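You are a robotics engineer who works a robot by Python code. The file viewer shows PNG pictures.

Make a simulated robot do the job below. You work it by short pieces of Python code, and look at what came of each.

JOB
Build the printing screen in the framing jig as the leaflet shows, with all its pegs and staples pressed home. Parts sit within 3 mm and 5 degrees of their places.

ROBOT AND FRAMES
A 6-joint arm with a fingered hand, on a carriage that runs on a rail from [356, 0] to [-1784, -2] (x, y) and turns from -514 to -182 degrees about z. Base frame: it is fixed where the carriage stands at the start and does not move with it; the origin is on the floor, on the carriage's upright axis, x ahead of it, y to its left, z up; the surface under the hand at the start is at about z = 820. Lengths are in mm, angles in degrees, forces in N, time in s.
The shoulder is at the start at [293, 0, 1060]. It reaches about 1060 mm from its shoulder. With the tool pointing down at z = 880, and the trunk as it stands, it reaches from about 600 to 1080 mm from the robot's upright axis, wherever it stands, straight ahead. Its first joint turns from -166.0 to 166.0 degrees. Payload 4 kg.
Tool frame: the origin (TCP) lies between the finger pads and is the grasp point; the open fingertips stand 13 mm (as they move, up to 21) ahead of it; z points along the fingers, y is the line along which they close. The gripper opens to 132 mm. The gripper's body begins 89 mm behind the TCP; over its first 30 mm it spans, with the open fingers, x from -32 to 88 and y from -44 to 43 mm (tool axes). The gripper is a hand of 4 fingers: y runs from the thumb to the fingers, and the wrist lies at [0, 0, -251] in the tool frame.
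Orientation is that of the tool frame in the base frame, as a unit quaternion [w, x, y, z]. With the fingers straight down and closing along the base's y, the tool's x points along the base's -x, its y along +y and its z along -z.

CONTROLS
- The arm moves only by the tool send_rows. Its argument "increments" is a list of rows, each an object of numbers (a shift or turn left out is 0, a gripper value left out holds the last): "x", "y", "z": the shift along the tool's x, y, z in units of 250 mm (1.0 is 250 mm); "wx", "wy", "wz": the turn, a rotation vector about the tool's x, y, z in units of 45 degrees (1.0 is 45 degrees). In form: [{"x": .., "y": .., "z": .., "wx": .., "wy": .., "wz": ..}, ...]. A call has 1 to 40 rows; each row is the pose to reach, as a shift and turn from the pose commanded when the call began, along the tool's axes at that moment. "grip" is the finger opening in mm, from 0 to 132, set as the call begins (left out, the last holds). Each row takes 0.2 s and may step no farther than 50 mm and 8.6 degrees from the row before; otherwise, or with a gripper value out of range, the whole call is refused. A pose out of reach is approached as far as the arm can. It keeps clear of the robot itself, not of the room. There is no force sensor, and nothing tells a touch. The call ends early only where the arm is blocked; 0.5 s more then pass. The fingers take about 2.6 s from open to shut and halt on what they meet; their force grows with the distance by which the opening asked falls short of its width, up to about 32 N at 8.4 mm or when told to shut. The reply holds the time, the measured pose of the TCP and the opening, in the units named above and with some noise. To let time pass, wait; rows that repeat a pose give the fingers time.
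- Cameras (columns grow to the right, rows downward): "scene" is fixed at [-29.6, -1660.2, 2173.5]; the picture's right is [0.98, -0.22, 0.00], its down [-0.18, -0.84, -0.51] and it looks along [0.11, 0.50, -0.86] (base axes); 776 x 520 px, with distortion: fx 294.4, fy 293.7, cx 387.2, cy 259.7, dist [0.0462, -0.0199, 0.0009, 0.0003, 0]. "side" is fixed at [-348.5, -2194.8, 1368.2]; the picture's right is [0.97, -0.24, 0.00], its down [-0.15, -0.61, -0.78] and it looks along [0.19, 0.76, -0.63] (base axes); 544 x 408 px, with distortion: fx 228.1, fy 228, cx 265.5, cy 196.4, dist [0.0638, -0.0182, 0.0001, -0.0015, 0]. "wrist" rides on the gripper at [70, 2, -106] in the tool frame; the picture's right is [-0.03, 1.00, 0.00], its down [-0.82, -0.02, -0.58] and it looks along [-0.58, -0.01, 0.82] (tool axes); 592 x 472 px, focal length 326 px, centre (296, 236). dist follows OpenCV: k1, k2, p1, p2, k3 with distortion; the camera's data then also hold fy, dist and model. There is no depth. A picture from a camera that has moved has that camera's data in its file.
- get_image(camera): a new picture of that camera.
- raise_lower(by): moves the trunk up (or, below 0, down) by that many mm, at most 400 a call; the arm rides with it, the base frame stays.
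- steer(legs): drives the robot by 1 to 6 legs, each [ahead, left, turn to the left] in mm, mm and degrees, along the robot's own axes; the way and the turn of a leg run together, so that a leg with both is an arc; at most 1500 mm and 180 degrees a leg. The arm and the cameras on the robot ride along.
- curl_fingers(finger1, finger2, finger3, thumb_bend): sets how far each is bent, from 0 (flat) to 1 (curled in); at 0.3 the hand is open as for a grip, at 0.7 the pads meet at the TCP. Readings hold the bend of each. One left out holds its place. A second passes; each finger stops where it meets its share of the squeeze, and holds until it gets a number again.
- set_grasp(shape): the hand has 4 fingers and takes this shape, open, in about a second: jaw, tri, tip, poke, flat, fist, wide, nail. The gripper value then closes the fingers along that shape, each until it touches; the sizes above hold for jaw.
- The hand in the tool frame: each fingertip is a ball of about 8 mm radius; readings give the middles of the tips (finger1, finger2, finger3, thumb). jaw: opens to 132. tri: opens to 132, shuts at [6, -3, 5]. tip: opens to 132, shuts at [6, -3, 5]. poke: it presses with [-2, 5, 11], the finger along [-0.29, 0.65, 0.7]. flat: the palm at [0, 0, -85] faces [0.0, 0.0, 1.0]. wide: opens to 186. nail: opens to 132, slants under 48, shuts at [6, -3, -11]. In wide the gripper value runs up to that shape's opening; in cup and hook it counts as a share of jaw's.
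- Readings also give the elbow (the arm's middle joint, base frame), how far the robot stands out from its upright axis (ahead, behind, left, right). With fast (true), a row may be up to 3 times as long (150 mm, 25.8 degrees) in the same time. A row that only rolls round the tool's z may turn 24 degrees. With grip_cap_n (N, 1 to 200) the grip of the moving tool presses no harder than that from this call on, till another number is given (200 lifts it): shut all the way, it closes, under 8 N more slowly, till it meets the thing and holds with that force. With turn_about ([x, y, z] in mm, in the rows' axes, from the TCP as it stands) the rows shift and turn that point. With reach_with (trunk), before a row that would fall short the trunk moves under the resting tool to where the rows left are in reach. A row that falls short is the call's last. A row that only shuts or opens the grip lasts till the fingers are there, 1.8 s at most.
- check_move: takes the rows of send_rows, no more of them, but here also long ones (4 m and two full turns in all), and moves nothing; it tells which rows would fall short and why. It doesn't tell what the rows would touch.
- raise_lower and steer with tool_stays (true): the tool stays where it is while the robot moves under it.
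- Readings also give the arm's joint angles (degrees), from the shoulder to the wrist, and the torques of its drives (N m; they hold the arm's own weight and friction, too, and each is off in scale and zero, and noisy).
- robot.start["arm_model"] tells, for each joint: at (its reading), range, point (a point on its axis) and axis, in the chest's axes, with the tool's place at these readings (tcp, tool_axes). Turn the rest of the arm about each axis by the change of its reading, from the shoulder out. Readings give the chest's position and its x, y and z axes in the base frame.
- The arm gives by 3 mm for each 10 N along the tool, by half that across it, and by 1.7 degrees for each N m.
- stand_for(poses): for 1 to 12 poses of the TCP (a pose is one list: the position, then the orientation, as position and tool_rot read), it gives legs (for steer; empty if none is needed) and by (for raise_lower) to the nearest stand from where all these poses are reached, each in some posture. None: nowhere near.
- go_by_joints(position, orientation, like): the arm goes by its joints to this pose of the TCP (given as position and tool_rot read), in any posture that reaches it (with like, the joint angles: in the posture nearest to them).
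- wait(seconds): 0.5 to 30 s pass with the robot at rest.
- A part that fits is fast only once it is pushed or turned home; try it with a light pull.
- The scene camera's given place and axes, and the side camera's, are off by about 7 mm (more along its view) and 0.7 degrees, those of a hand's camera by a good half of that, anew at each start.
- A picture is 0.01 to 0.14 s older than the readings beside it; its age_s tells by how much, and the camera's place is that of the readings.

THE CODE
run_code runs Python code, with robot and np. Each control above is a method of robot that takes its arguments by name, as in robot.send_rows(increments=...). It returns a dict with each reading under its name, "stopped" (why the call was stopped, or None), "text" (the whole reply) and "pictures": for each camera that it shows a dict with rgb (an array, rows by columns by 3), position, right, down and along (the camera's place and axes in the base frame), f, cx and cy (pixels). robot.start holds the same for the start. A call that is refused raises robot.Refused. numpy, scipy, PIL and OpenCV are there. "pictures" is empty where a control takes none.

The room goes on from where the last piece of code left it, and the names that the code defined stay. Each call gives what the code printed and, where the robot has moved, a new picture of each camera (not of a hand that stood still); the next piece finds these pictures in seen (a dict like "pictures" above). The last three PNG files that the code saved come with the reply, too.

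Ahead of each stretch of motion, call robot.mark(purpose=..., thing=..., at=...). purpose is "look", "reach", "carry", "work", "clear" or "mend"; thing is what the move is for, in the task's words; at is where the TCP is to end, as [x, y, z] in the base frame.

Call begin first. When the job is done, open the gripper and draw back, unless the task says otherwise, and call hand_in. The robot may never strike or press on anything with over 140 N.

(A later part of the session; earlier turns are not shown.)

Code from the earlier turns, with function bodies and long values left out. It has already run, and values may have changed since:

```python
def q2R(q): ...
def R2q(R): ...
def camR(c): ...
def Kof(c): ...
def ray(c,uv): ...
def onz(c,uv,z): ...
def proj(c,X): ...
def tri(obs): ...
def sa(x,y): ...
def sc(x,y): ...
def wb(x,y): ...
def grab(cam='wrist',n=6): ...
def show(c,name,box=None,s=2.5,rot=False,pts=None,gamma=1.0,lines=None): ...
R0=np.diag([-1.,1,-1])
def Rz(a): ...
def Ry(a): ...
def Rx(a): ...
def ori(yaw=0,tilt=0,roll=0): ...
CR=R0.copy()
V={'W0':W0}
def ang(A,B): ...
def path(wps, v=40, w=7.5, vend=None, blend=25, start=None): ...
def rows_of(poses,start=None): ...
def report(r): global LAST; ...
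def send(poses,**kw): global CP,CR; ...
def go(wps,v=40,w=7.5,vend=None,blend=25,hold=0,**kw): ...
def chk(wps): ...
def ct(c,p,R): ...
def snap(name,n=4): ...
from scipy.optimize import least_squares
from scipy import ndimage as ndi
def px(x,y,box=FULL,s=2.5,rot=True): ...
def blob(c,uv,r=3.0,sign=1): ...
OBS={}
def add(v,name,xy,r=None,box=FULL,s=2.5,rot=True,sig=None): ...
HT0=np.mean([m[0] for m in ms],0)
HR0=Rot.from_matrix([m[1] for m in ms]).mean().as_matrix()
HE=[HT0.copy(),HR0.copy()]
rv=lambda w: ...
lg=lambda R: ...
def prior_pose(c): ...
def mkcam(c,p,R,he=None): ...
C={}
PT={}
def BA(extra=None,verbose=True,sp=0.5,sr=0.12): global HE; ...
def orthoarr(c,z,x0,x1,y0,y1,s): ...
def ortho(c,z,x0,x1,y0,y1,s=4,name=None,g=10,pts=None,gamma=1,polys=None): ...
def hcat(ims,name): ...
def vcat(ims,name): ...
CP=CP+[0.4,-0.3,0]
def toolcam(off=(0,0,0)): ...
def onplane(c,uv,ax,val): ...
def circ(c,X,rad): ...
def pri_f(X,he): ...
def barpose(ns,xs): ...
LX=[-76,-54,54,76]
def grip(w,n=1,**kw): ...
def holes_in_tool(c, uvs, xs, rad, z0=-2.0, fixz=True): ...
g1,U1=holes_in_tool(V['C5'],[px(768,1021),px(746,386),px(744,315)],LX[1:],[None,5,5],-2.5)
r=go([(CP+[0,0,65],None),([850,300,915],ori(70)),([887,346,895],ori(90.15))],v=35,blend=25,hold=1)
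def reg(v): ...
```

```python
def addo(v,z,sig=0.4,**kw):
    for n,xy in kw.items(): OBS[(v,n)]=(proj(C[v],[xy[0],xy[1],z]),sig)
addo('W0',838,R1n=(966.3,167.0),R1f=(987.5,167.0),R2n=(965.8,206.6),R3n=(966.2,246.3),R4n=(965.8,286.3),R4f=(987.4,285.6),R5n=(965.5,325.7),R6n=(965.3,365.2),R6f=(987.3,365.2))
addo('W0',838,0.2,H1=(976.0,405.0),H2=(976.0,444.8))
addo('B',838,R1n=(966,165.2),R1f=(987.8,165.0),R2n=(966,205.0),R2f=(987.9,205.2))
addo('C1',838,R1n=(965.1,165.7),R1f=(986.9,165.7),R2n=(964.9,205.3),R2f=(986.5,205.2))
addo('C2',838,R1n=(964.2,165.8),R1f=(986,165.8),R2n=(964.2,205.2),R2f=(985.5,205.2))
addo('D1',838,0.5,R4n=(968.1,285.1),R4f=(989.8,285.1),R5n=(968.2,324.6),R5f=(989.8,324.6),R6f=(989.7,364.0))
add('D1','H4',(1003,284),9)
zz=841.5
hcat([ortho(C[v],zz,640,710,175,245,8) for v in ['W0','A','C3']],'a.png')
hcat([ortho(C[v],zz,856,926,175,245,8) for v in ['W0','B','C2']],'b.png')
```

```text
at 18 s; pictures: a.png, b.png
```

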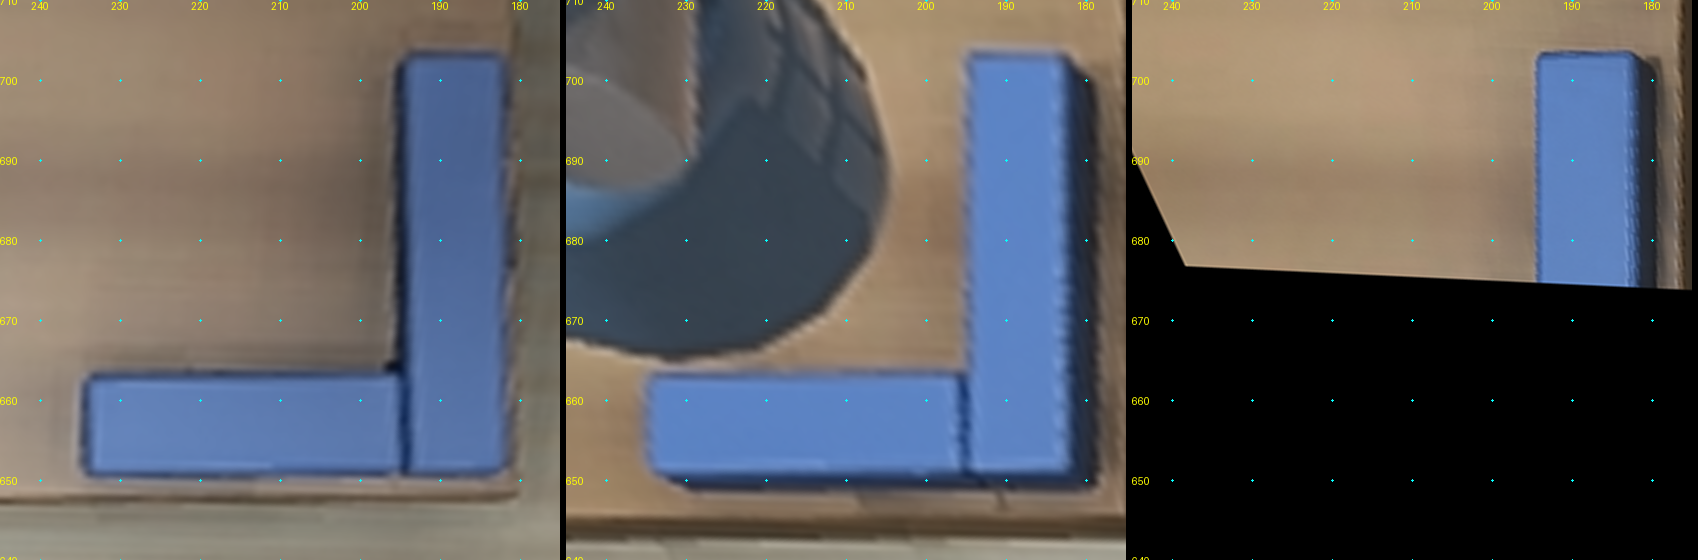

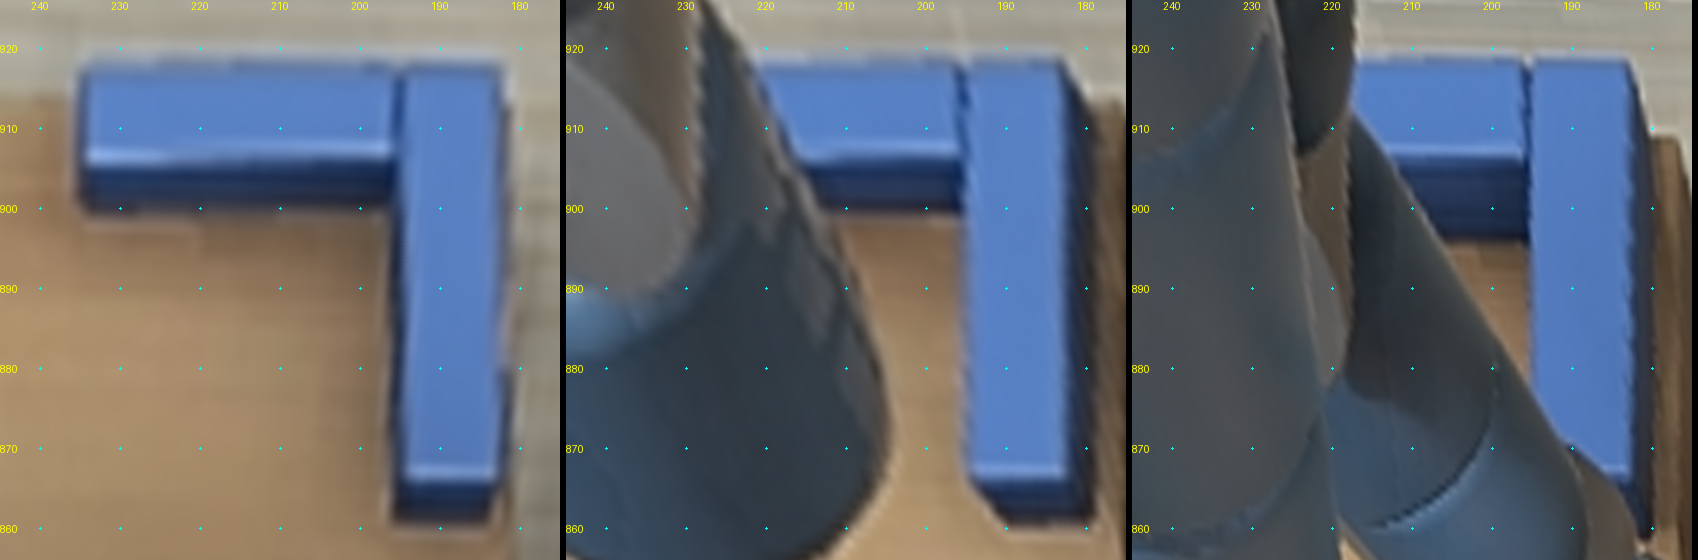

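```python
addo('W0',841.5,.4,NRi=(663.3,194.5),NRs=(650.8,194.4),NRx=(703.3,188.1),NRy=(657.0,234.4),FRi=(906.2,195.0),FRs=(918.2,195.0),FRx=(866.3,188.6),FRy=(912.2,234.8),NLi=(662.6,496.7),NLx=(702.4,503.0),NLy=(656.3,456.8),NLs=(650.0,496.7))
addo('A',841.5,.4,NRi=(663.3,195.0),NRs=(651,194.9),NRx=(703.5,188.6),NRy=(657.1,234.8))
addo('C3',841.5,.7,NRx=(703.4,188.2))
addo('B',841.5,.4,FRi=(906.3,195.3),FRs=(918.4,195.4),FRx=(866.4,189.0))
addo('C2',841.5,.6,FRi=(906.2,195.4),FRs=(918.4,195.6))
addo('D1',841.5,.5,FLs=(918.6,496.2))
addo('D1',841.5,.8,NLi=(663,495.6))
MOD={}  # name -> (group, local, clearance direction)
GP={}   # group -> x,y,z,yaw
def defgroup(g,pose,pts):
    GP[g]=np.array(pose,float)
    for n,l in pts.items(): MOD[n]=(g,np.array(l,float),np.zeros(3))
defgroup('rack',[978,166,837,0.2],{**{f'R{k}{s}':(d,40*(k-1),0) for k in range(1,7) for s,d in (('n',-11),('f',11))},**{f'H{j}':(0,40*(5+j),0) for j in range(1,5)}})
GP['jig']=np.array([784.5,345.7,841,0.15])
for a,sx in (('N',-1),('F',1)):
    for b,sy in (('R',-1),('L',1)):
        for k,(dx,dy) in dict(i=(0,0),s=(12.2,0),x=(-40,6),y=(6,-40)).items():
            MOD[a+b+k]=('jig',np.array([sx*(120+dx),sy*(150+dy),0.]),np.array([sx,sy,0.]))
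def longbar(g,pose): defgroup(g,pose,{**{g+k:(x,0,0) for k,x in zip('abcd',LX)},g+'N':(-135,0,-14),g+'F':(135,0,-14)})
def shortbar(g,pose): defgroup(g,pose,{g+'a':(-11,0,0),g+'b':(11,0,0),g+'N':(-105,0,0),g+'F':(105,0,0)})
longbar('B1',[799.9,130.8,850.4,.14]);longbar('B1x',[739.7,134.5,850.4,-1.46]);longbar('B2',[787.2,77,850.4,.86]);shortbar('B3',[762.4,13.5,850.4,-.6]);shortbar('B4',[770,-40.5,850.4,.15])
add('C3','B1xb',(776,1051))
ZL=[('B1','B2',0),('B1','B1x',0),('B1','B3',0),('B1','B4',0)]
CLR=1.2
def gpt(n,pose=None):
    g,l,cd=MOD[n]; p=GP[g] if pose is None else pose
    return p[:3]+Rz(p[3])@(l+cd*CLR)
def BA(verbose=(),sp=0.45,sr=0.12,use=None):
    global HE,CLR
    O={k:v for k,v in OBS.items() if use is None or k[0] in use}
    cnt={}
    for v,n in O: cnt[n]=cnt.get(n,0)+1
    names=[n for n in cnt if cnt[n]>1 and n not in MOD]; ob=[(v,n) for v,n in O if n in names or n in MOD]
    gs=sorted({MOD[n][0] for v,n in ob if n in MOD})
    vs=sorted({v for v,n in ob}); pri={v:prior_pose(V[v]) for v in vs}
    c0={v:mkcam(V[v],*pri[v]) for v in vs}
    X0=np.array([tri([(c0[v],O[(v,m)][0]) for v,m in ob if m==n])[0] for n in names]).reshape(-1,3)
    vi=np.array([vs.index(v) for v,n in ob]);ism=np.array([n in MOD for v,n in ob])
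    ni=np.array([names.index(n) for v,n in ob if n not in MOD],int);gi=np.array([gs.index(MOD[n][0]) for v,n in ob if n in MOD])
    LL=np.array([MOD[n][1] for v,n in ob if n in MOD]);CD=np.array([MOD[n][2] for v,n in ob if n in MOD])
    UV=np.array([O[o][0] for o in ob]);SG=np.array([O[o][1] for o in ob]); nv=len(vs);ng=len(gs)
    Pp=np.array([pri[v][0] for v in vs]);PR=np.array([pri[v][1] for v in vs]);G0=np.array([GP[g] for g in gs])
    ws=np.array([2. if V[v].get('load') else 1. for v in vs])[:,None]
    def un(x):
        he=[HT0+x[:3],rv(x[3:6])@HR0]; d=x[7:7+6*nv].reshape(nv,6); G=x[7+6*nv:7+6*nv+4*ng].reshape(ng,4)
        return he,Pp+d[:,:3],rv(d[:,3:])@PR,x[7+6*nv+4*ng:].reshape(-1,3),d,G
    def rp(x,u=None):
        he,p,R,X,d,G=u or un(x); cp=p+R@he[0]; cR=R@he[1]
        W=np.zeros((len(ob),3));W[~ism]=X[ni]; L=LL+CD*x[6];a=np.radians(G[gi,3]);cs,sn=np.cos(a),np.sin(a)
        W[ism]=G[gi,:3]+np.c_[cs*L[:,0]-sn*L[:,1],sn*L[:,0]+cs*L[:,1],L[:,2]]
        Y=np.einsum('nij,ni->nj',cR[vi],W-cp[vi])
        return Y[:,:2]/Y[:,2:]*326.2+[296,236]-UV
    zl=[(gs.index(a),gs.index(b),dz) for a,b,dz in ZL if a in gs and b in gs]
    def f(x):
        u=un(x);he,p,R,X,d,G=u; e=rp(x,u)/SG[:,None]; e=e/(1+(e/3)**2)**.25
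        return np.concatenate([e.ravel(),x[:3]/2.5,x[3:6]/0.3,(d[:,:3]/sp/ws).ravel(),(d[:,3:]/sr/ws).ravel(),pri_f(None,he),[(G[b,2]-G[a,2]-dz)/.1 for a,b,dz in zl],[(x[6]-1.2)/1],((G-G0)/[20,20,5,5]).ravel()])
    x0=np.r_[HE[0]-HT0,lg(HE[1]@HR0.T),CLR,np.zeros(6*nv),G0.ravel(),X0.ravel()]
    s=least_squares(f,x0,method='lm',ftol=1e-6,xtol=1e-9)
    he,p,R,X,d,G=un(s.x); HE=he; e=rp(s.x); CLR=s.x[6]
    for i,v in enumerate(vs): C[v]=mkcam(V[v],p[i],R[i])
    PT.update(dict(zip(names,X))); GP.update(dict(zip(gs,G)))
    sd=np.sqrt(np.diag(np.linalg.pinv(s.jac.T@s.jac)))
    print('HE delta',s.x[:6],'sd',sd[:6],'clr %.2f'%CLR,'rms %.2f'%np.sqrt((e**2).mean()))
    for i,v in enumerate(vs):
        if verbose=='all' or v in verbose: print(' ',v,d[i],'vs cmd',p[i]-V[v]['CP'],lg(R[i]@V[v]['CR'].T))
    for o,ee,sg in zip(ob,e,SG):
        if np.linalg.norm(ee)>4*sg: print('  out',o,ee)
def pri_f(X,he):
    d=he[0]-HT0
    return [(d[1]-2.3)/0.6,(d@HR0[:,2])/1.5,(d@HR0[:,1]-3.9)/1.2]
BA('all')
for g in GP: print(g,GP[g])
g1,_=holes_in_tool(V['D1'],U1,LX[1:],[None,5,5],-3.5,True)
```

```text
HE delta [-3.76  2.25 -1.72 -0.05 -0.18 -0.11] sd [0.52 0.37 1.02 0.07 0.06 0.12] clr 1.32 rms 0.22
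  A [-0.42  0.24  0.04  0.05  0.01  0.01] vs cmd [-1.46 -0.23 -0.47] [0.13 0.11 0.02]
  B [ 0.18 -0.2  -0.2  -0.02  0.03  0.01] vs cmd [ 0.7  -0.44  0.03] [ 0.07  0.18 -0.02]
  C1 [-0.2  -0.13  0.07 -0.01  0.01 -0.  ] vs cmd [ 0.65 -0.28 -0.1 ] [ 0.05  0.18 -0.16]
  C2 [-0.14  0.37 -0.49 -0.    0.02 -0.02] vs cmd [ 0.67  1.   -1.03] [ 0.03  0.22 -0.17]
  C3 [ 0.57 -0.25  0.03  0.09 -0.1   0.08] vs cmd [ 0.66  1.08 -0.58] [ 0.1  -0.1   0.02]
  D1 [-0.1   0.07  0.07  0.03 -0.02 -0.04] vs cmd [ 0.74  0.23 -0.8 ] [ 0.18 -0.12 -0.11]
  W0 [ 0.11 -0.09  0.49 -0.08  0.06 -0.02] vs cmd [-0.1  -0.1   0.18] [-0.1   0.06  0.03]
  out ('B', 'B3N') [-0.28 -2.12]
  out ('C3', 'B3a') [0.67 0.66]
rack [980.52 166.2  835.39   0.13]
jig [785.25 346.04 841.74   0.11]
B1 [800.69 130.9  850.25   0.07]
B1x [740.69 134.64 850.24  -1.52]
B2 [788.1   77.24 850.22   0.84]
B3 [763.2   13.82 850.26  -0.71]
B4 [771.08 -40.21 850.26   0.1 ]
part in tool xyz,yaw,pitch [-1.68  0.89 -3.68  0.33 -0.09] res [ 0.    0.02 -0.04 -0.06  0.04  0.01]
at 18 s; pictures: none, as the robot has not moved
```

```python
print(PT['scr'])
def jig(x,y,z=0): return np.r_[GP['jig'][:2],0]+Rz(GP['jig'][3])@[x,y,z]
def place_pose(tgt,yaw,g,err=(0,0,0),eyaw=0):
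    ty=yaw+g[3]; R=ori(ty); p=np.array(tgt,float)-R@g[:3]
    return p-np.array(err),ori(ty-eyaw)
pT,RT=place_pose(jig(105.4,0,833.7+28),GP['jig'][3]+90,g1,(0.74,0.23,-0.8),-0.11);print(pT)
r=go([(pT+[-1.2,0,16],RT),(pT+[-1.2,0,6],RT),(pT+[0,0,2.5],RT)],v=10,vend=3,blend=2,hold=1)
snap('D2');reg('D2')
holes_in_tool(V['D2'],U1,LX[1:],[None,5,5],-3.5,False)
show(V['D2'],'a.png',rot=True)
```

```text
[785.86 187.4  831.84]
[890.81 344.32 858.82]
t 18.8 cmd [890.81 344.32 861.32] meas-cmd [ 1.09  0.28 -0.62] rot [ 0.24 -0.08 -0.06] grip 25.5 stopped None
  joints [-34.1, 42.3, 0.0, 92.0, 0.2, 45.5, -146.6] torq [0.04, -27.73, -1.4, -7.77, -0.22, -0.09, 0.03]
D2 cam in cmd tool [  69.92    0.38 -105.08] [ 0.12 -0.21  0.03]
part in tool xyz,yaw,pitch [-1.64  0.9  -3.87  0.34  0.02] res [ 0.    0.   -0.04 -0.    0.04 -0.  ]
at 19 s; pictures: scene, wrist, side, a.png
```

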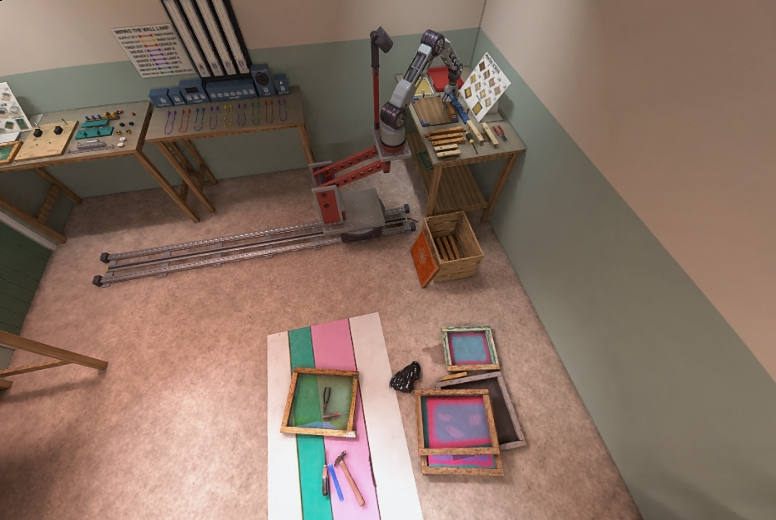

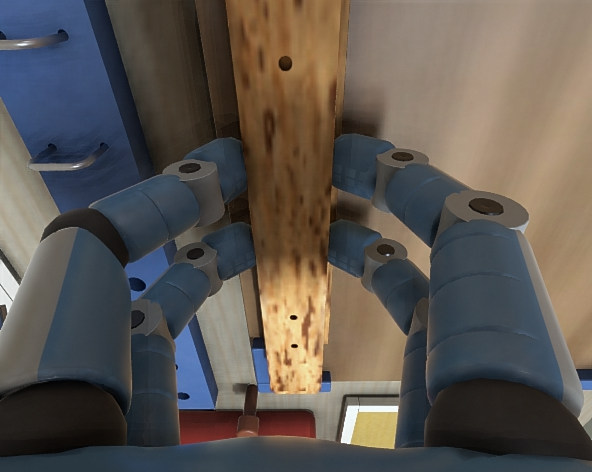

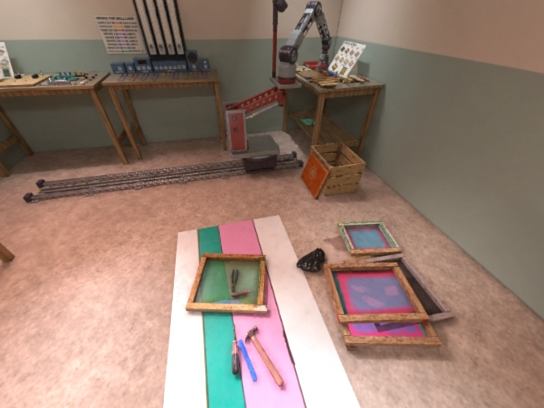

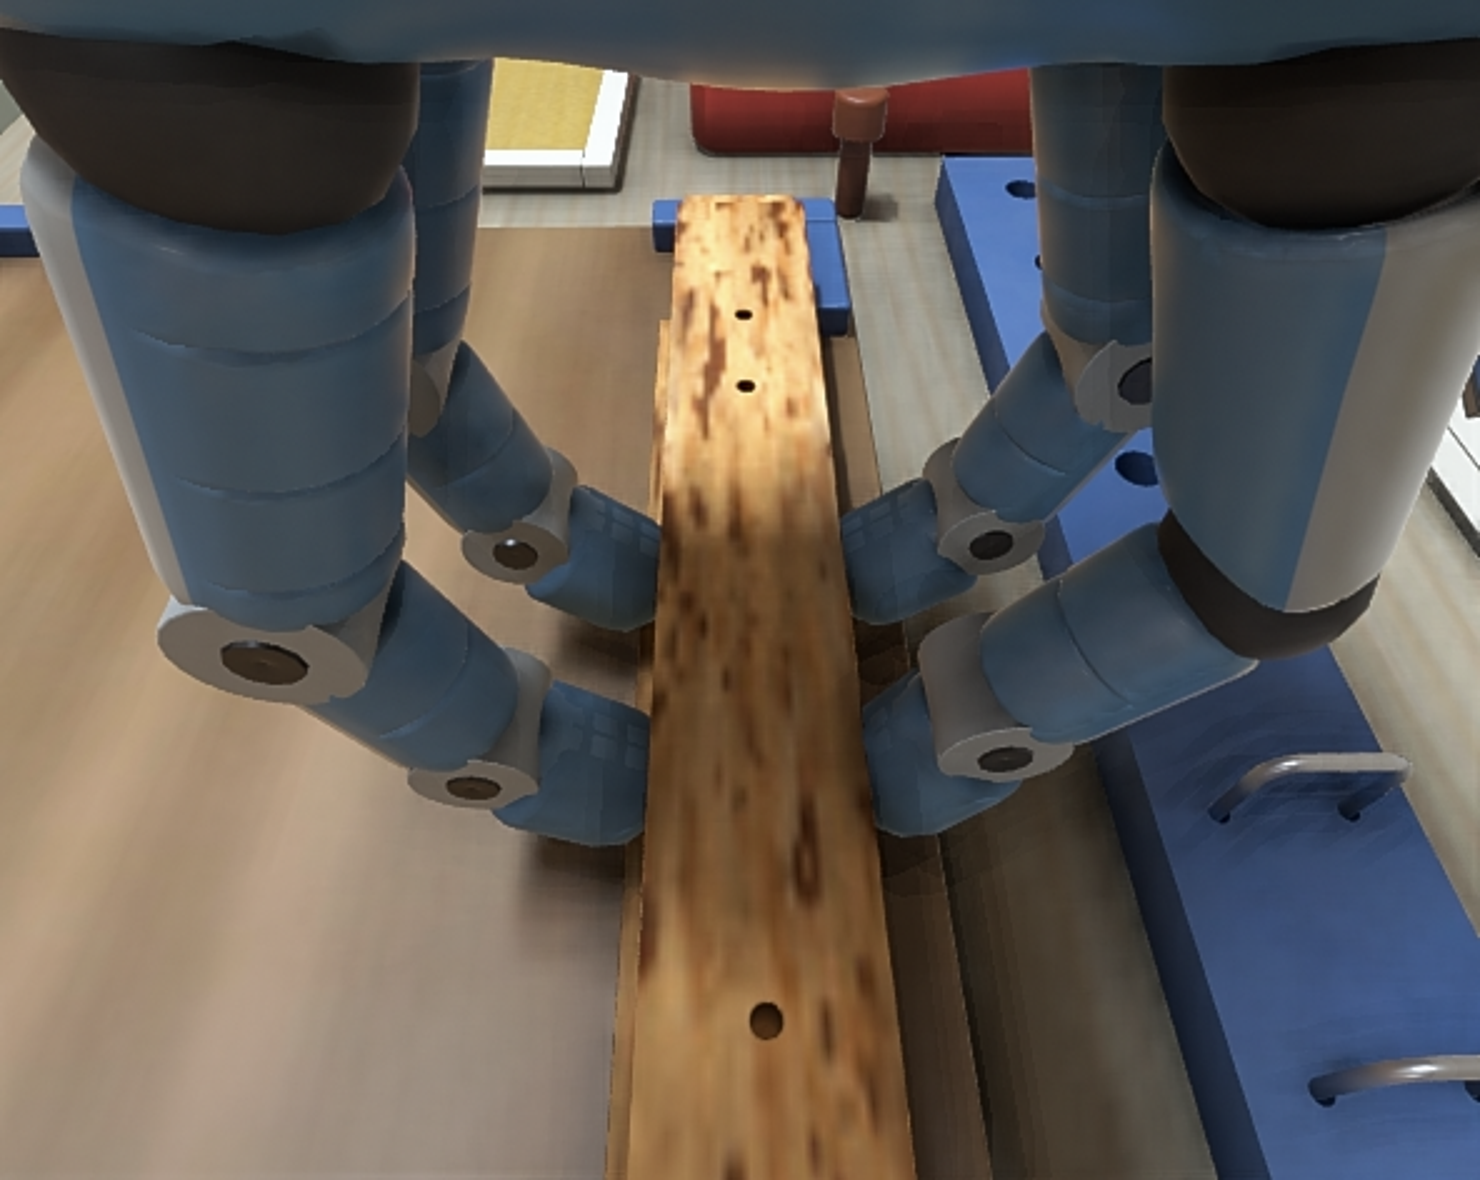

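```python
hcat([ortho(C['D2'],841.7,855,925,450,520,8,pts=[gpt('FL'+k) for k in 'isxy']),ortho(C['D2'],835.4,950,1010,275,420,6,pts=[gpt(n) for n in MOD if MOD[n][0]=='rack'])],'a.png')
```

```text
at 19 s; pictures: a.png
```

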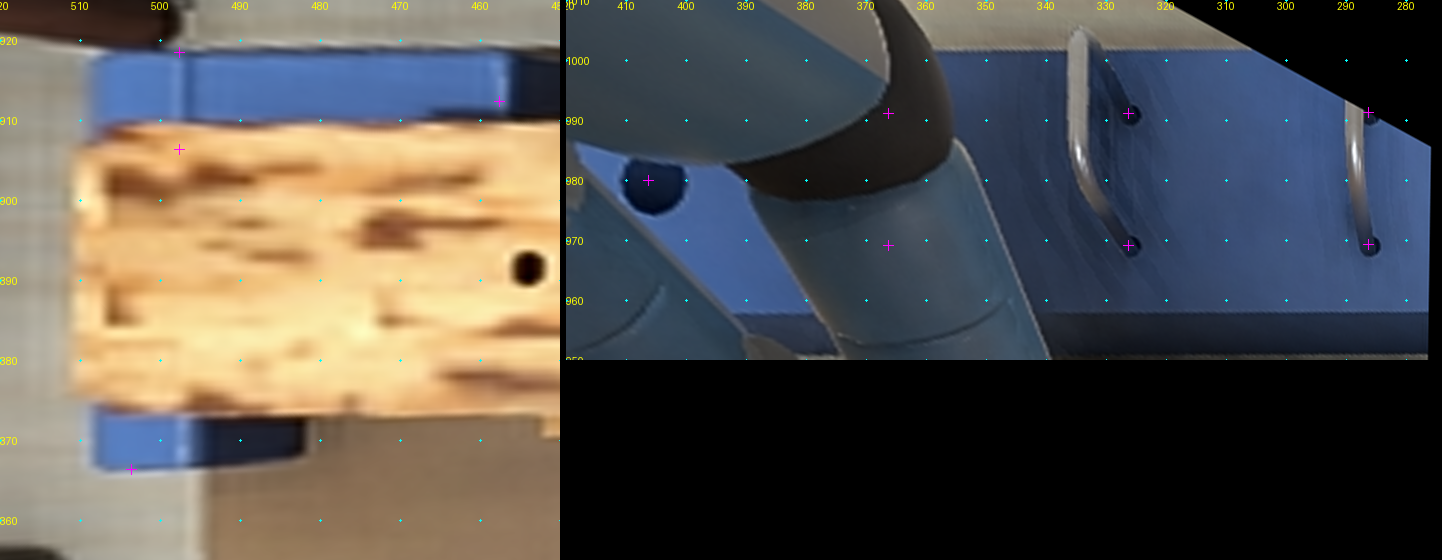

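```python
addo('D2',835.4,.6,R4n=(969.1,286.0),R5n=(969.1,325.9),R5f=(991.0,325.8),H1=(979.4,405.4))
addo('D2',841.7,.5,FLs=(918.6,496.7),FLx=(866.6,502.6),FLy=(912.5,456.5))
BA(['D2'])
def held_world(v,g):
    c=C[v]; p=c['tp']+c['tR']@g[:3]; d=c['tR']@Rz(g[3])@Ry(g[4])@[-1,0,0]
    return p,np.degrees(np.arctan2(d[1],d[0])),np.degrees(np.arcsin(d[2]))
def tojig(p): return Rz(-GP['jig'][3])@(np.array(p)-np.r_[GP['jig'][:2],0])
g1,_=holes_in_tool(V['D2'],U1,LX[1:],[None,5,5],-3.5,True)
p,yw,pt=held_world('D2',g1);print(tojig(p),yw-GP['jig'][3],pt)
d=jig(105.4,0,831.7+28-0.4)-p; dy=GP['jig'][3]+90-yw; print(d,dy)
assert np.abs(d[:2]).max()<1.5
r=go([(CP+d,Rz(dy)@CR)],v=4,vend=2)
snap('D3',2);reg('D3')
holes_in_tool(V['D3'],U1,LX[1:],[None,5,5],-3.5,False)
```

```text
HE delta [-3.85  2.27 -1.66 -0.03 -0.18 -0.12] sd [0.47 0.33 1.02 0.07 0.06 0.12] clr 1.34 rms 0.22
  D2 [-0.05  0.07  0.28  0.04 -0.02  0.01] vs cmd [ 0.99  0.15 -0.37] [ 0.19 -0.11 -0.02]
  out ('B', 'B3N') [-0.29 -2.1 ]
  out ('C3', 'B3a') [0.68 0.65]
part in tool xyz,yaw,pitch [-1.77  0.89 -3.65  0.33 -0.08] res [ 0.    0.02 -0.04 -0.05  0.04  0.  ]
[105.53  -0.03 864.6 ] 90.09430812071507 0.2704614807340256
[-0.13  0.03 -5.3 ] -0.09430812071506978
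t 19.4 cmd [890.69 344.35 856.01] meas-cmd [0.11 1.95 2.79] rot [ 0.32 -0.16  0.03] grip 25.6 stopped None
  joints [-34.2, 42.5, 0.0, 92.1, 0.2, 45.1, -146.5] torq [-0.69, -23.53, -1.17, -6.58, 0.02, 0.07, -0.01]
D3 cam in cmd tool [  68.44    1.43 -108.39] [ 0.08 -0.29 -0.08]
part in tool xyz,yaw,pitch [-1.69  0.87 -3.99  0.37  0.21] res [-0.  0.  0. -0. -0.  0.]
at 19 s; pictures: scene, wrist, side
```

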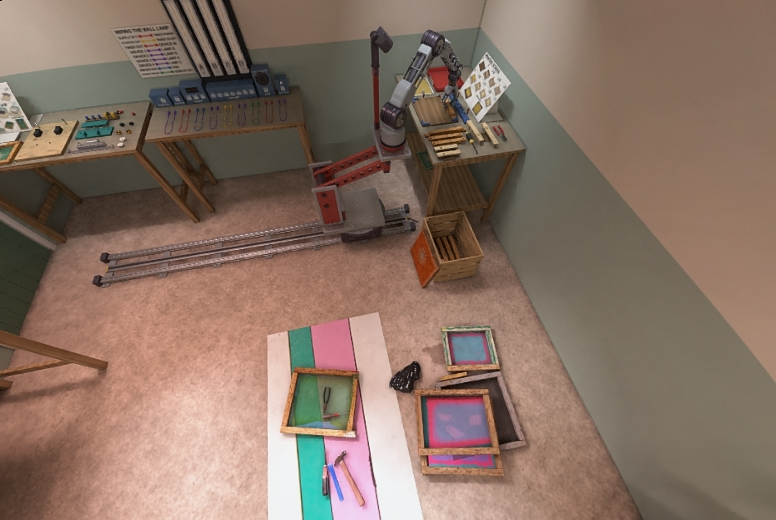

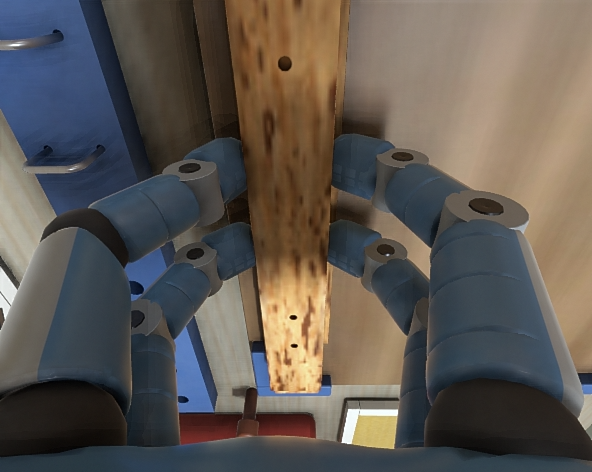

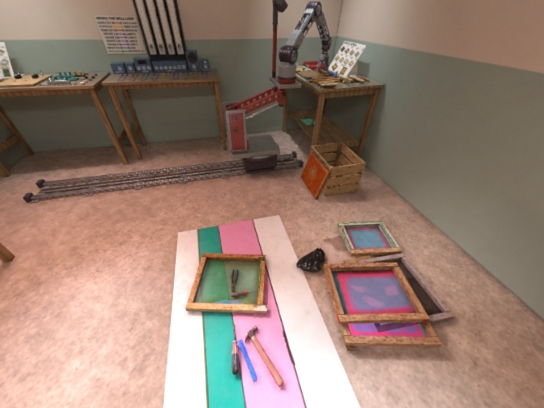

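```python
robot.mark(purpose='clear',thing='first long frame bar',at=(CP+[0,0,50]).tolist())
r=send([(CP+[0,0,1.5],CR)]*3,grip=39)
snap('D4',3);reg('D4')
robot.mark(purpose='reach',thing='second long frame bar',at=[788,77,848])
r=go([(CP+[0,0,60],None),([800,100,920],ori(10)),([787.5,76.8,885],ori(0.9))],v=40,blend=25,hold=1)
snap('E1');reg('E1')
def marks(v,groups): return proj(C[v],[gpt(n) for n in MOD if MOD[n][0] in groups])
longbar('FB',[890.6,346.2,862.1,90.1])
show(V['D4'],'a.png',rot=True,pts=marks('D4',['FB','jig']))
show(V['E1'],'b.png',rot=True,pts=marks('E1',['FB','jig','B2','B3','B4','rack']))
```

```text
t 20.5 cmd [890.69 344.35 857.51] meas-cmd [ 1.11 -0.55 -0.81] rot [ 0.24 -0.08  0.03] grip 38.7 stopped None
  joints [-34.2, 42.6, 0.0, 92.1, 0.2, 45.1, -146.5] torq [0.02, -26.29, -1.24, -7.05, -0.19, -0.1, 0.0]
D4 cam in cmd tool [  68.75    0.43 -104.79] [ 0.07 -0.3  -0.02]
t 24.2 cmd [787.5  76.8 885. ] meas-cmd [0.8 0.2 0.2] rot [ 0.46  0.35 -0.1 ] grip 41.3 stopped None
  joints [-10.6, 20.8, 0.0, 129.1, 0.9, 30.3, -80.9] torq [-0.18, -17.57, -1.32, -6.09, -0.26, 0.14, 0.04]
E1 cam in cmd tool [  70.28    1.7  -106.8 ] [-0.4   0.32  0.28]
at 24 s; pictures: scene, wrist, side, a.png, b.png
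```

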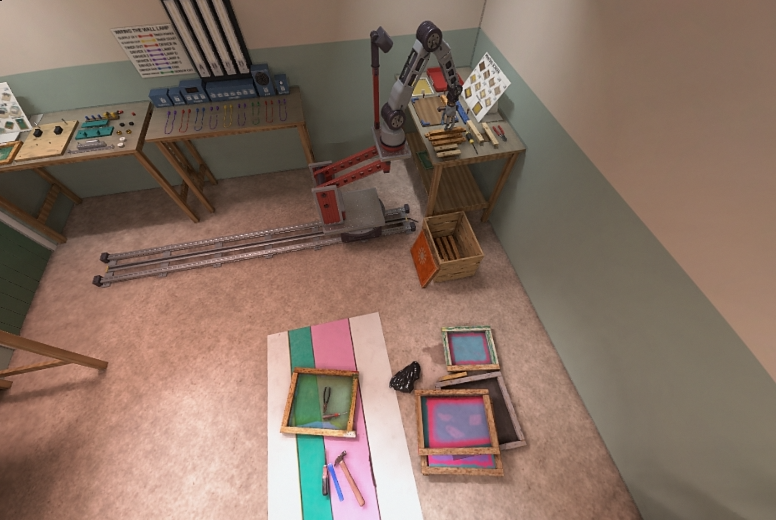

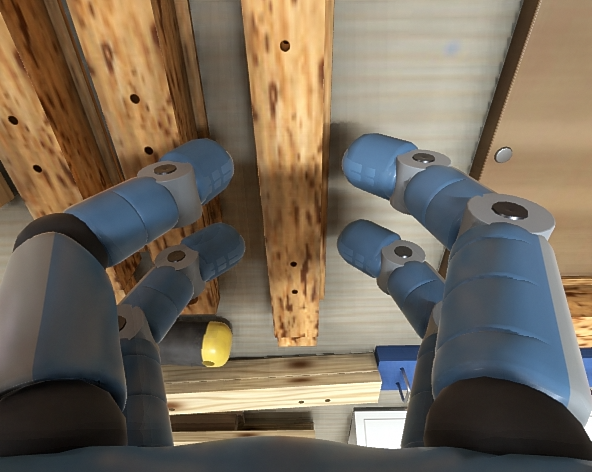

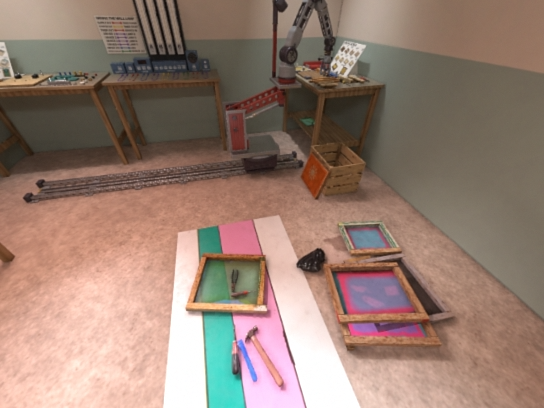

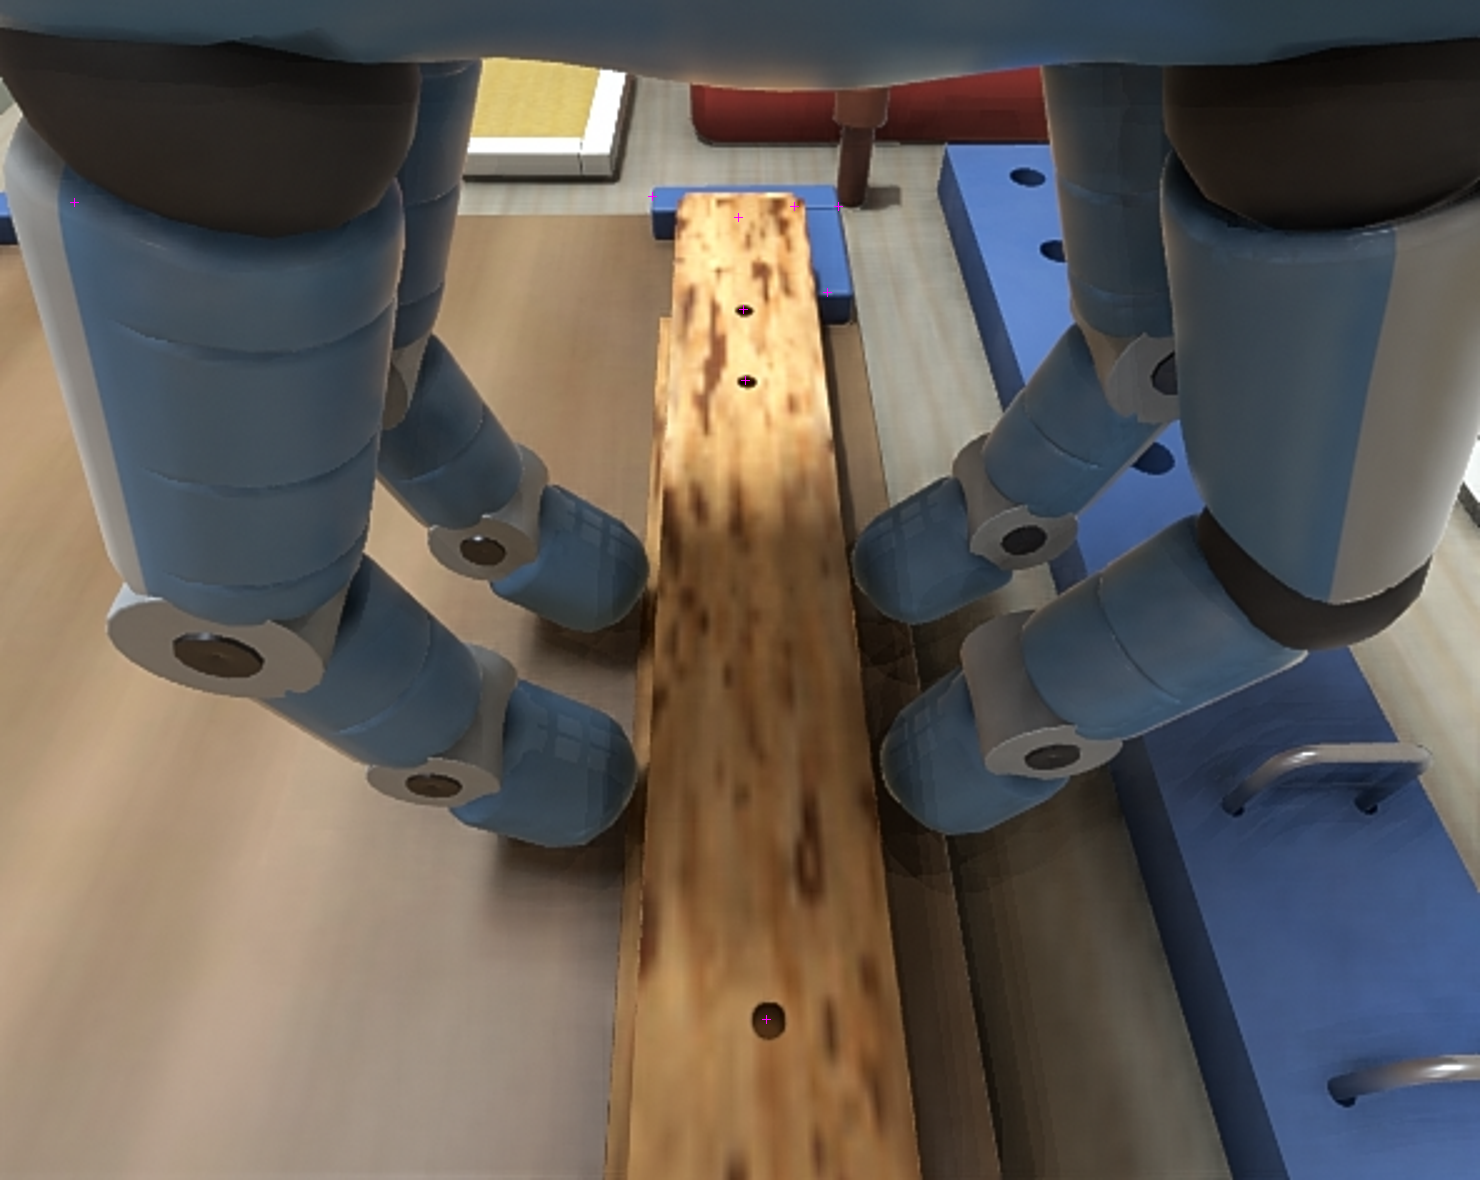

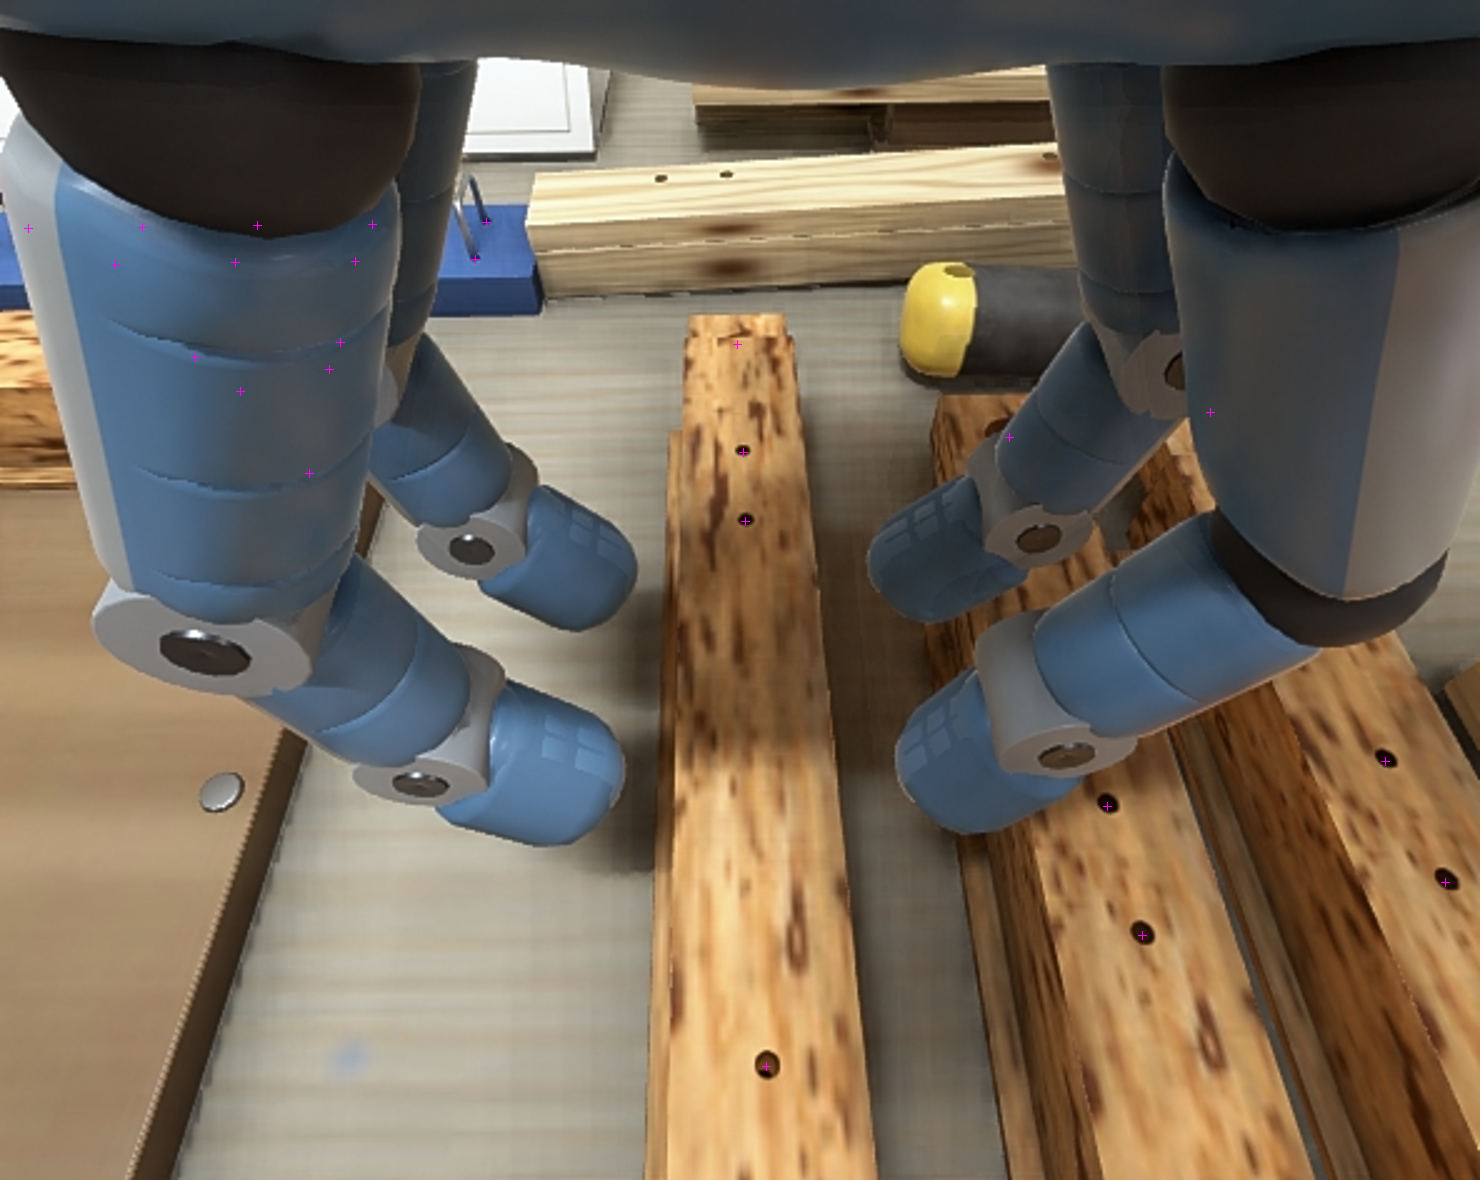

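```python
def sampl(c,Pw,chan=None):
    Q=(Pw-np.array(c['position']))@camR(c); u=Q[...,0]/Q[...,2]*c['f']+c['cx'];v=Q[...,1]/Q[...,2]*c['f']+c['cy']
    if 'gray' not in c: c['gray']=np.sqrt(np.clip(c['rgb']@[.4,.4,.2],0,None))
    return ndi.map_coordinates(c['gray'],[v,u],order=1,mode='nearest')
def holefit(c,X,rad,search=1.5,R=np.eye(3),sign=1):
    X=np.array(X,float); t=np.linspace(0,2*np.pi,48,endpoint=False); e=np.c_[np.cos(t),np.sin(t),0*t]@R.T
    dist=np.linalg.norm(X-c['position']); w=max(0.3,dist/326*0.9)
    best=X
    for rng,st in ((search,.25),(.3,.05)):
        o=np.arange(-rng,rng+1e-6,st); G=np.stack(np.meshgrid(o,o,[0],indexing='ij'),-1).reshape(-1,3)@R.T+best
        sc_=sum(np.clip(sign*(sampl(c,G[:,None]+e*(rad+w*k))-sampl(c,G[:,None]+e*max(rad-w*k,0))),-3,6).mean(1) for k in (.5,1))/2
        k=np.argmax(sc_);best=G[k]
    return best,sc_[k]
def hrad(n):
    if n[0]=='H' or n[-1] in 'NF': return 5.2
    if n[0] in 'SL': return 2.3
    return 1.8
def auto(v,names,search=1.5,minsc=1.0,sig=None,quiet=False):
    if v not in C: reg(v)
    for n in names:
        X=gpt(n) if n in MOD else PT[n]; uv=proj(C[v],X)
        if not(3<uv[0]<589 and 3<uv[1]<430): print('  ',n,'outside');continue
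        b,s_=holefit(C[v],X,hrad(n),search)
        if s_>minsc: OBS[(v,n)]=(proj(C[v],b),sig or (0.2 if np.linalg.norm(X-C[v]['position'])>200 else 0.3))
        if not quiet or s_<=minsc: print('  ',n,(b-X)[:2],'%.1f'%s_)
for rad in (1.5,1.7,1.8,1.9,2.1): print(rad,holefit(C['E1'],gpt('B3a'),rad)[1])
auto('E1',['B2b','B2c','B2d','B3a','B3b','B4a','B4b','L1a','L1b'])
auto('D4',['FBb','FBc','FBd','H4'])
OBS[('D4','R4n')]=(px(1344,1092),.8);OBS[('D4','R5n')]=(px(1235,804),.8);OBS[('D4','R5f')]=(px(1367,803),.8)
OBS.pop(('B','B3N'));OBS.pop(('C3','B3a'))
BA(['E1','D4']);print(tojig(GP['FB'][:3]),GP['FB'][3]-GP['jig'][3],GP['B2'])
r=go([([GP['B2'][0]-0.5,GP['B2'][1]-0.3,848.0],ori(GP['B2'][3]))],v=18)
snap('E2',3);reg('E2');auto('E2',['B2b','B2c','B2d'])
```

```text
1.5 3.737194065934422
1.7 5.036637841701246
1.8 5.20696611830371
1.9 5.129921213490367
2.1 4.102675241784013
   B2b [ 0.25 -0.1 ] 5.3
   B2c [ 0.55 -0.05] 4.4
   B2d [0.7  0.05] 4.9
   B3a [ 0.35 -0.2 ] 5.2
   B3b [ 0.5 -0.2] 4.9
   B4a [ 0.5 -0.4] 5.5
   B4b [ 0.55 -0.4 ] 5.4
   L1a [1.25 0.25] 4.2
   L1b [1.35 0.25] 4.2
   FBb [ 0.3 -0.1] 4.1
   FBc [ 0.3  -0.45] 5.1
   FBd [ 0.3  -0.55] 5.0
   H4 [-0.2 -1.8] 3.6
HE delta [-3.87  2.31 -1.6  -0.   -0.19 -0.12] sd [0.45 0.31 1.   0.06 0.06 0.12] clr 1.35 rms 0.17
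  D4 [-0.17  0.05  0.28  0.11 -0.03  0.04] vs cmd [ 0.86  0.24 -0.54] [ 0.3  -0.09  0.06]
  E1 [-0.12 -0.   -0.4   0.02  0.04 -0.04] vs cmd [ 0.01 -0.17 -0.21] [ 0.29  0.26 -0.17]
[105.3   -0.07 862.17] 90.02000317495595 [788.3   77.16 850.14   0.84]
t 25.2 cmd [787.8   76.86 848.  ] meas-cmd [0.6  1.04 0.  ] rot [ 0.34  0.35 -0.04] grip 41.3 stopped None
  joints [-10.7, 25.6, 0.0, 129.9, 1.0, 24.7, -81.0] torq [0.36, -18.99, -1.5, -4.71, -0.14, -0.11, -0.03]
E2 cam in cmd tool [  69.45    3.47 -106.6 ] [-0.41  0.3   0.03]
   B2b [0.15 0.1 ] 4.8
   B2c [0.85 0.05] 4.1
   B2d [0.95 0.1 ] 4.7
at 25 s; pictures: scene, wrist, side
```

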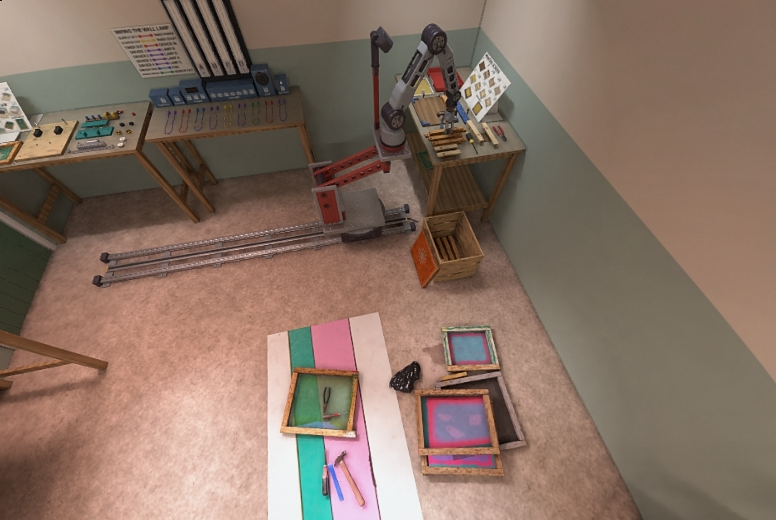

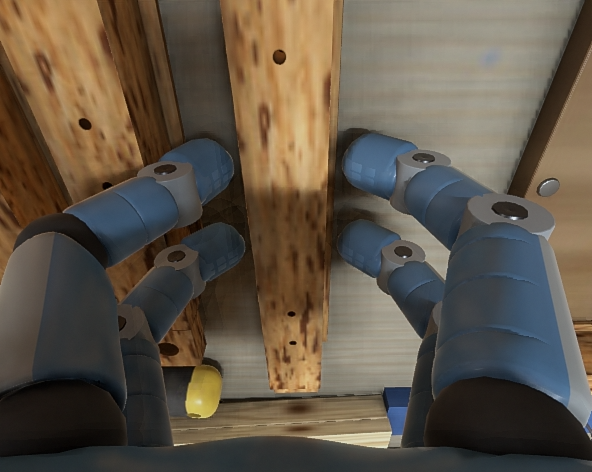

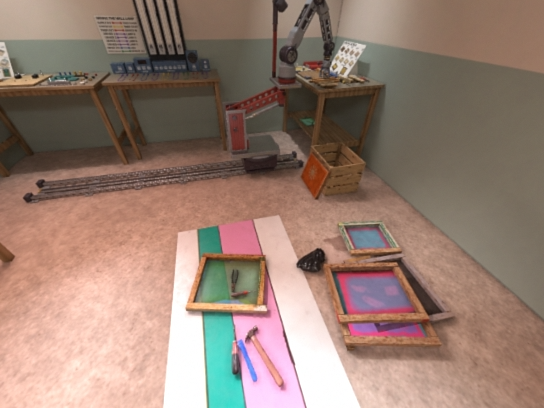

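```python
def gR(g): return Rz(g[3])@Ry(g[4])@R0   # part axes in the tool frame (part x away from the camera, z up)
def heldfit(v,locs,rads,g0,sz=0.5,sp=0.3,search=2.0,quiet=False):
    tc=toolcam();tc['rgb']=V[v]['rgb']; g=np.array(g0,float); locs=np.array(locs,float)
    for it,se in enumerate((search,0.7)):
        R=gR(g); H=[holefit(tc,g[:3]+R@l,r_,se,R) for l,r_ in zip(locs,rads)]
        U=proj(tc,[h[0] for h in H]).reshape(-1,2)
        f=lambda p: np.r_[(proj(tc,p[:3]+locs@gR(p).T).reshape(-1,2)-U).ravel()/.2,(p[2]-g0[2])/sz,(p[4]-g0[4])/sp]
        s=least_squares(f,g); g=s.x
    if not quiet: print(v,'held xyz,yaw,pitch',g,'res',s.fun[:-2]*.2,'score',np.array([h[1] for h in H]))
    return g
LB=[(x,0,0) for x in LX[1:]]
r=grip(18,2)
snap('E3',3); g2=heldfit('E3',LB,[1.8]*3,[0,0,-2.6,0,0],1,.3)
robot.mark(purpose='carry',thing='second long frame bar',at=[680,346,858])
pT,RT=place_pose(jig(-105.4,0,862.1),GP['jig'][3]-90,g2);print(pT)
r=go([(CP+[0,0,65],None),([700,300,915],ori(-70)),(pT+[1.5,0,22],RT)],v=35,blend=25,hold=1)
snap('F1');reg('F1'); g2=heldfit('F1',LB,[1.8]*3,g2,1,.3)
show(V['F1'],'a.png',rot=True,pts=marks('F1',['FB','jig','B3','B4']))
ortho(C['F1'],841.7,640,715,175,245,8,'b.png',pts=[gpt('NR'+k) for k in 'isxy'])
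```

```text
t 26.4 cmd [787.8   76.86 848.  ] meas-cmd [ 0.3   1.04 -1.1 ] rot [ 0.34  0.35 -0.04] grip 30.0 stopped None
  joints [-10.7, 25.7, 0.0, 129.9, 1.0, 24.6, -81.0] torq [0.33, -18.9, -1.34, -5.63, -0.16, 0.01, 0.05]
  tips [[17.3, 18.7, 3.6], [-18.4, 18.9, 3.7], [-17.6, -20.1, 3.5], [17.8, -20.6, 2.4]] [0.64, 0.64, 0.64, 0.61]
E3 cam in cmd tool [  67.55    3.64 -106.8 ] [-0.39  0.37  0.07]
E3 held xyz,yaw,pitch [-0.33  0.22 -3.81 -0.03 -0.2 ] res [-0.01  0.01  0.06  0.02 -0.05 -0.05] score [4.76 4.11 4.63]
[679.81 346.15 858.29]
t 30.3 cmd [681.31 346.15 880.29] meas-cmd [0.99 1.75 1.31] rot [0.24 0.08 0.08] grip 30.0 stopped None
  joints [-49.4, 25.4, 0.0, 121.4, 0.4, 33.1, 48.9] torq [0.34, -20.3, -1.12, -6.22, -0.18, -0.02, 0.01]
F1 cam in cmd tool [  71.65    3.4  -106.81] [ 0.12  0.25 -0.02]
F1 held xyz,yaw,pitch [-0.42  0.24 -3.89  0.   -0.17] res [ 0.    0.   -0.   -0.03  0.    0.03] score [5.86 4.48 4.14]
at 30 s; pictures: scene, wrist, side, a.png, b.png
```

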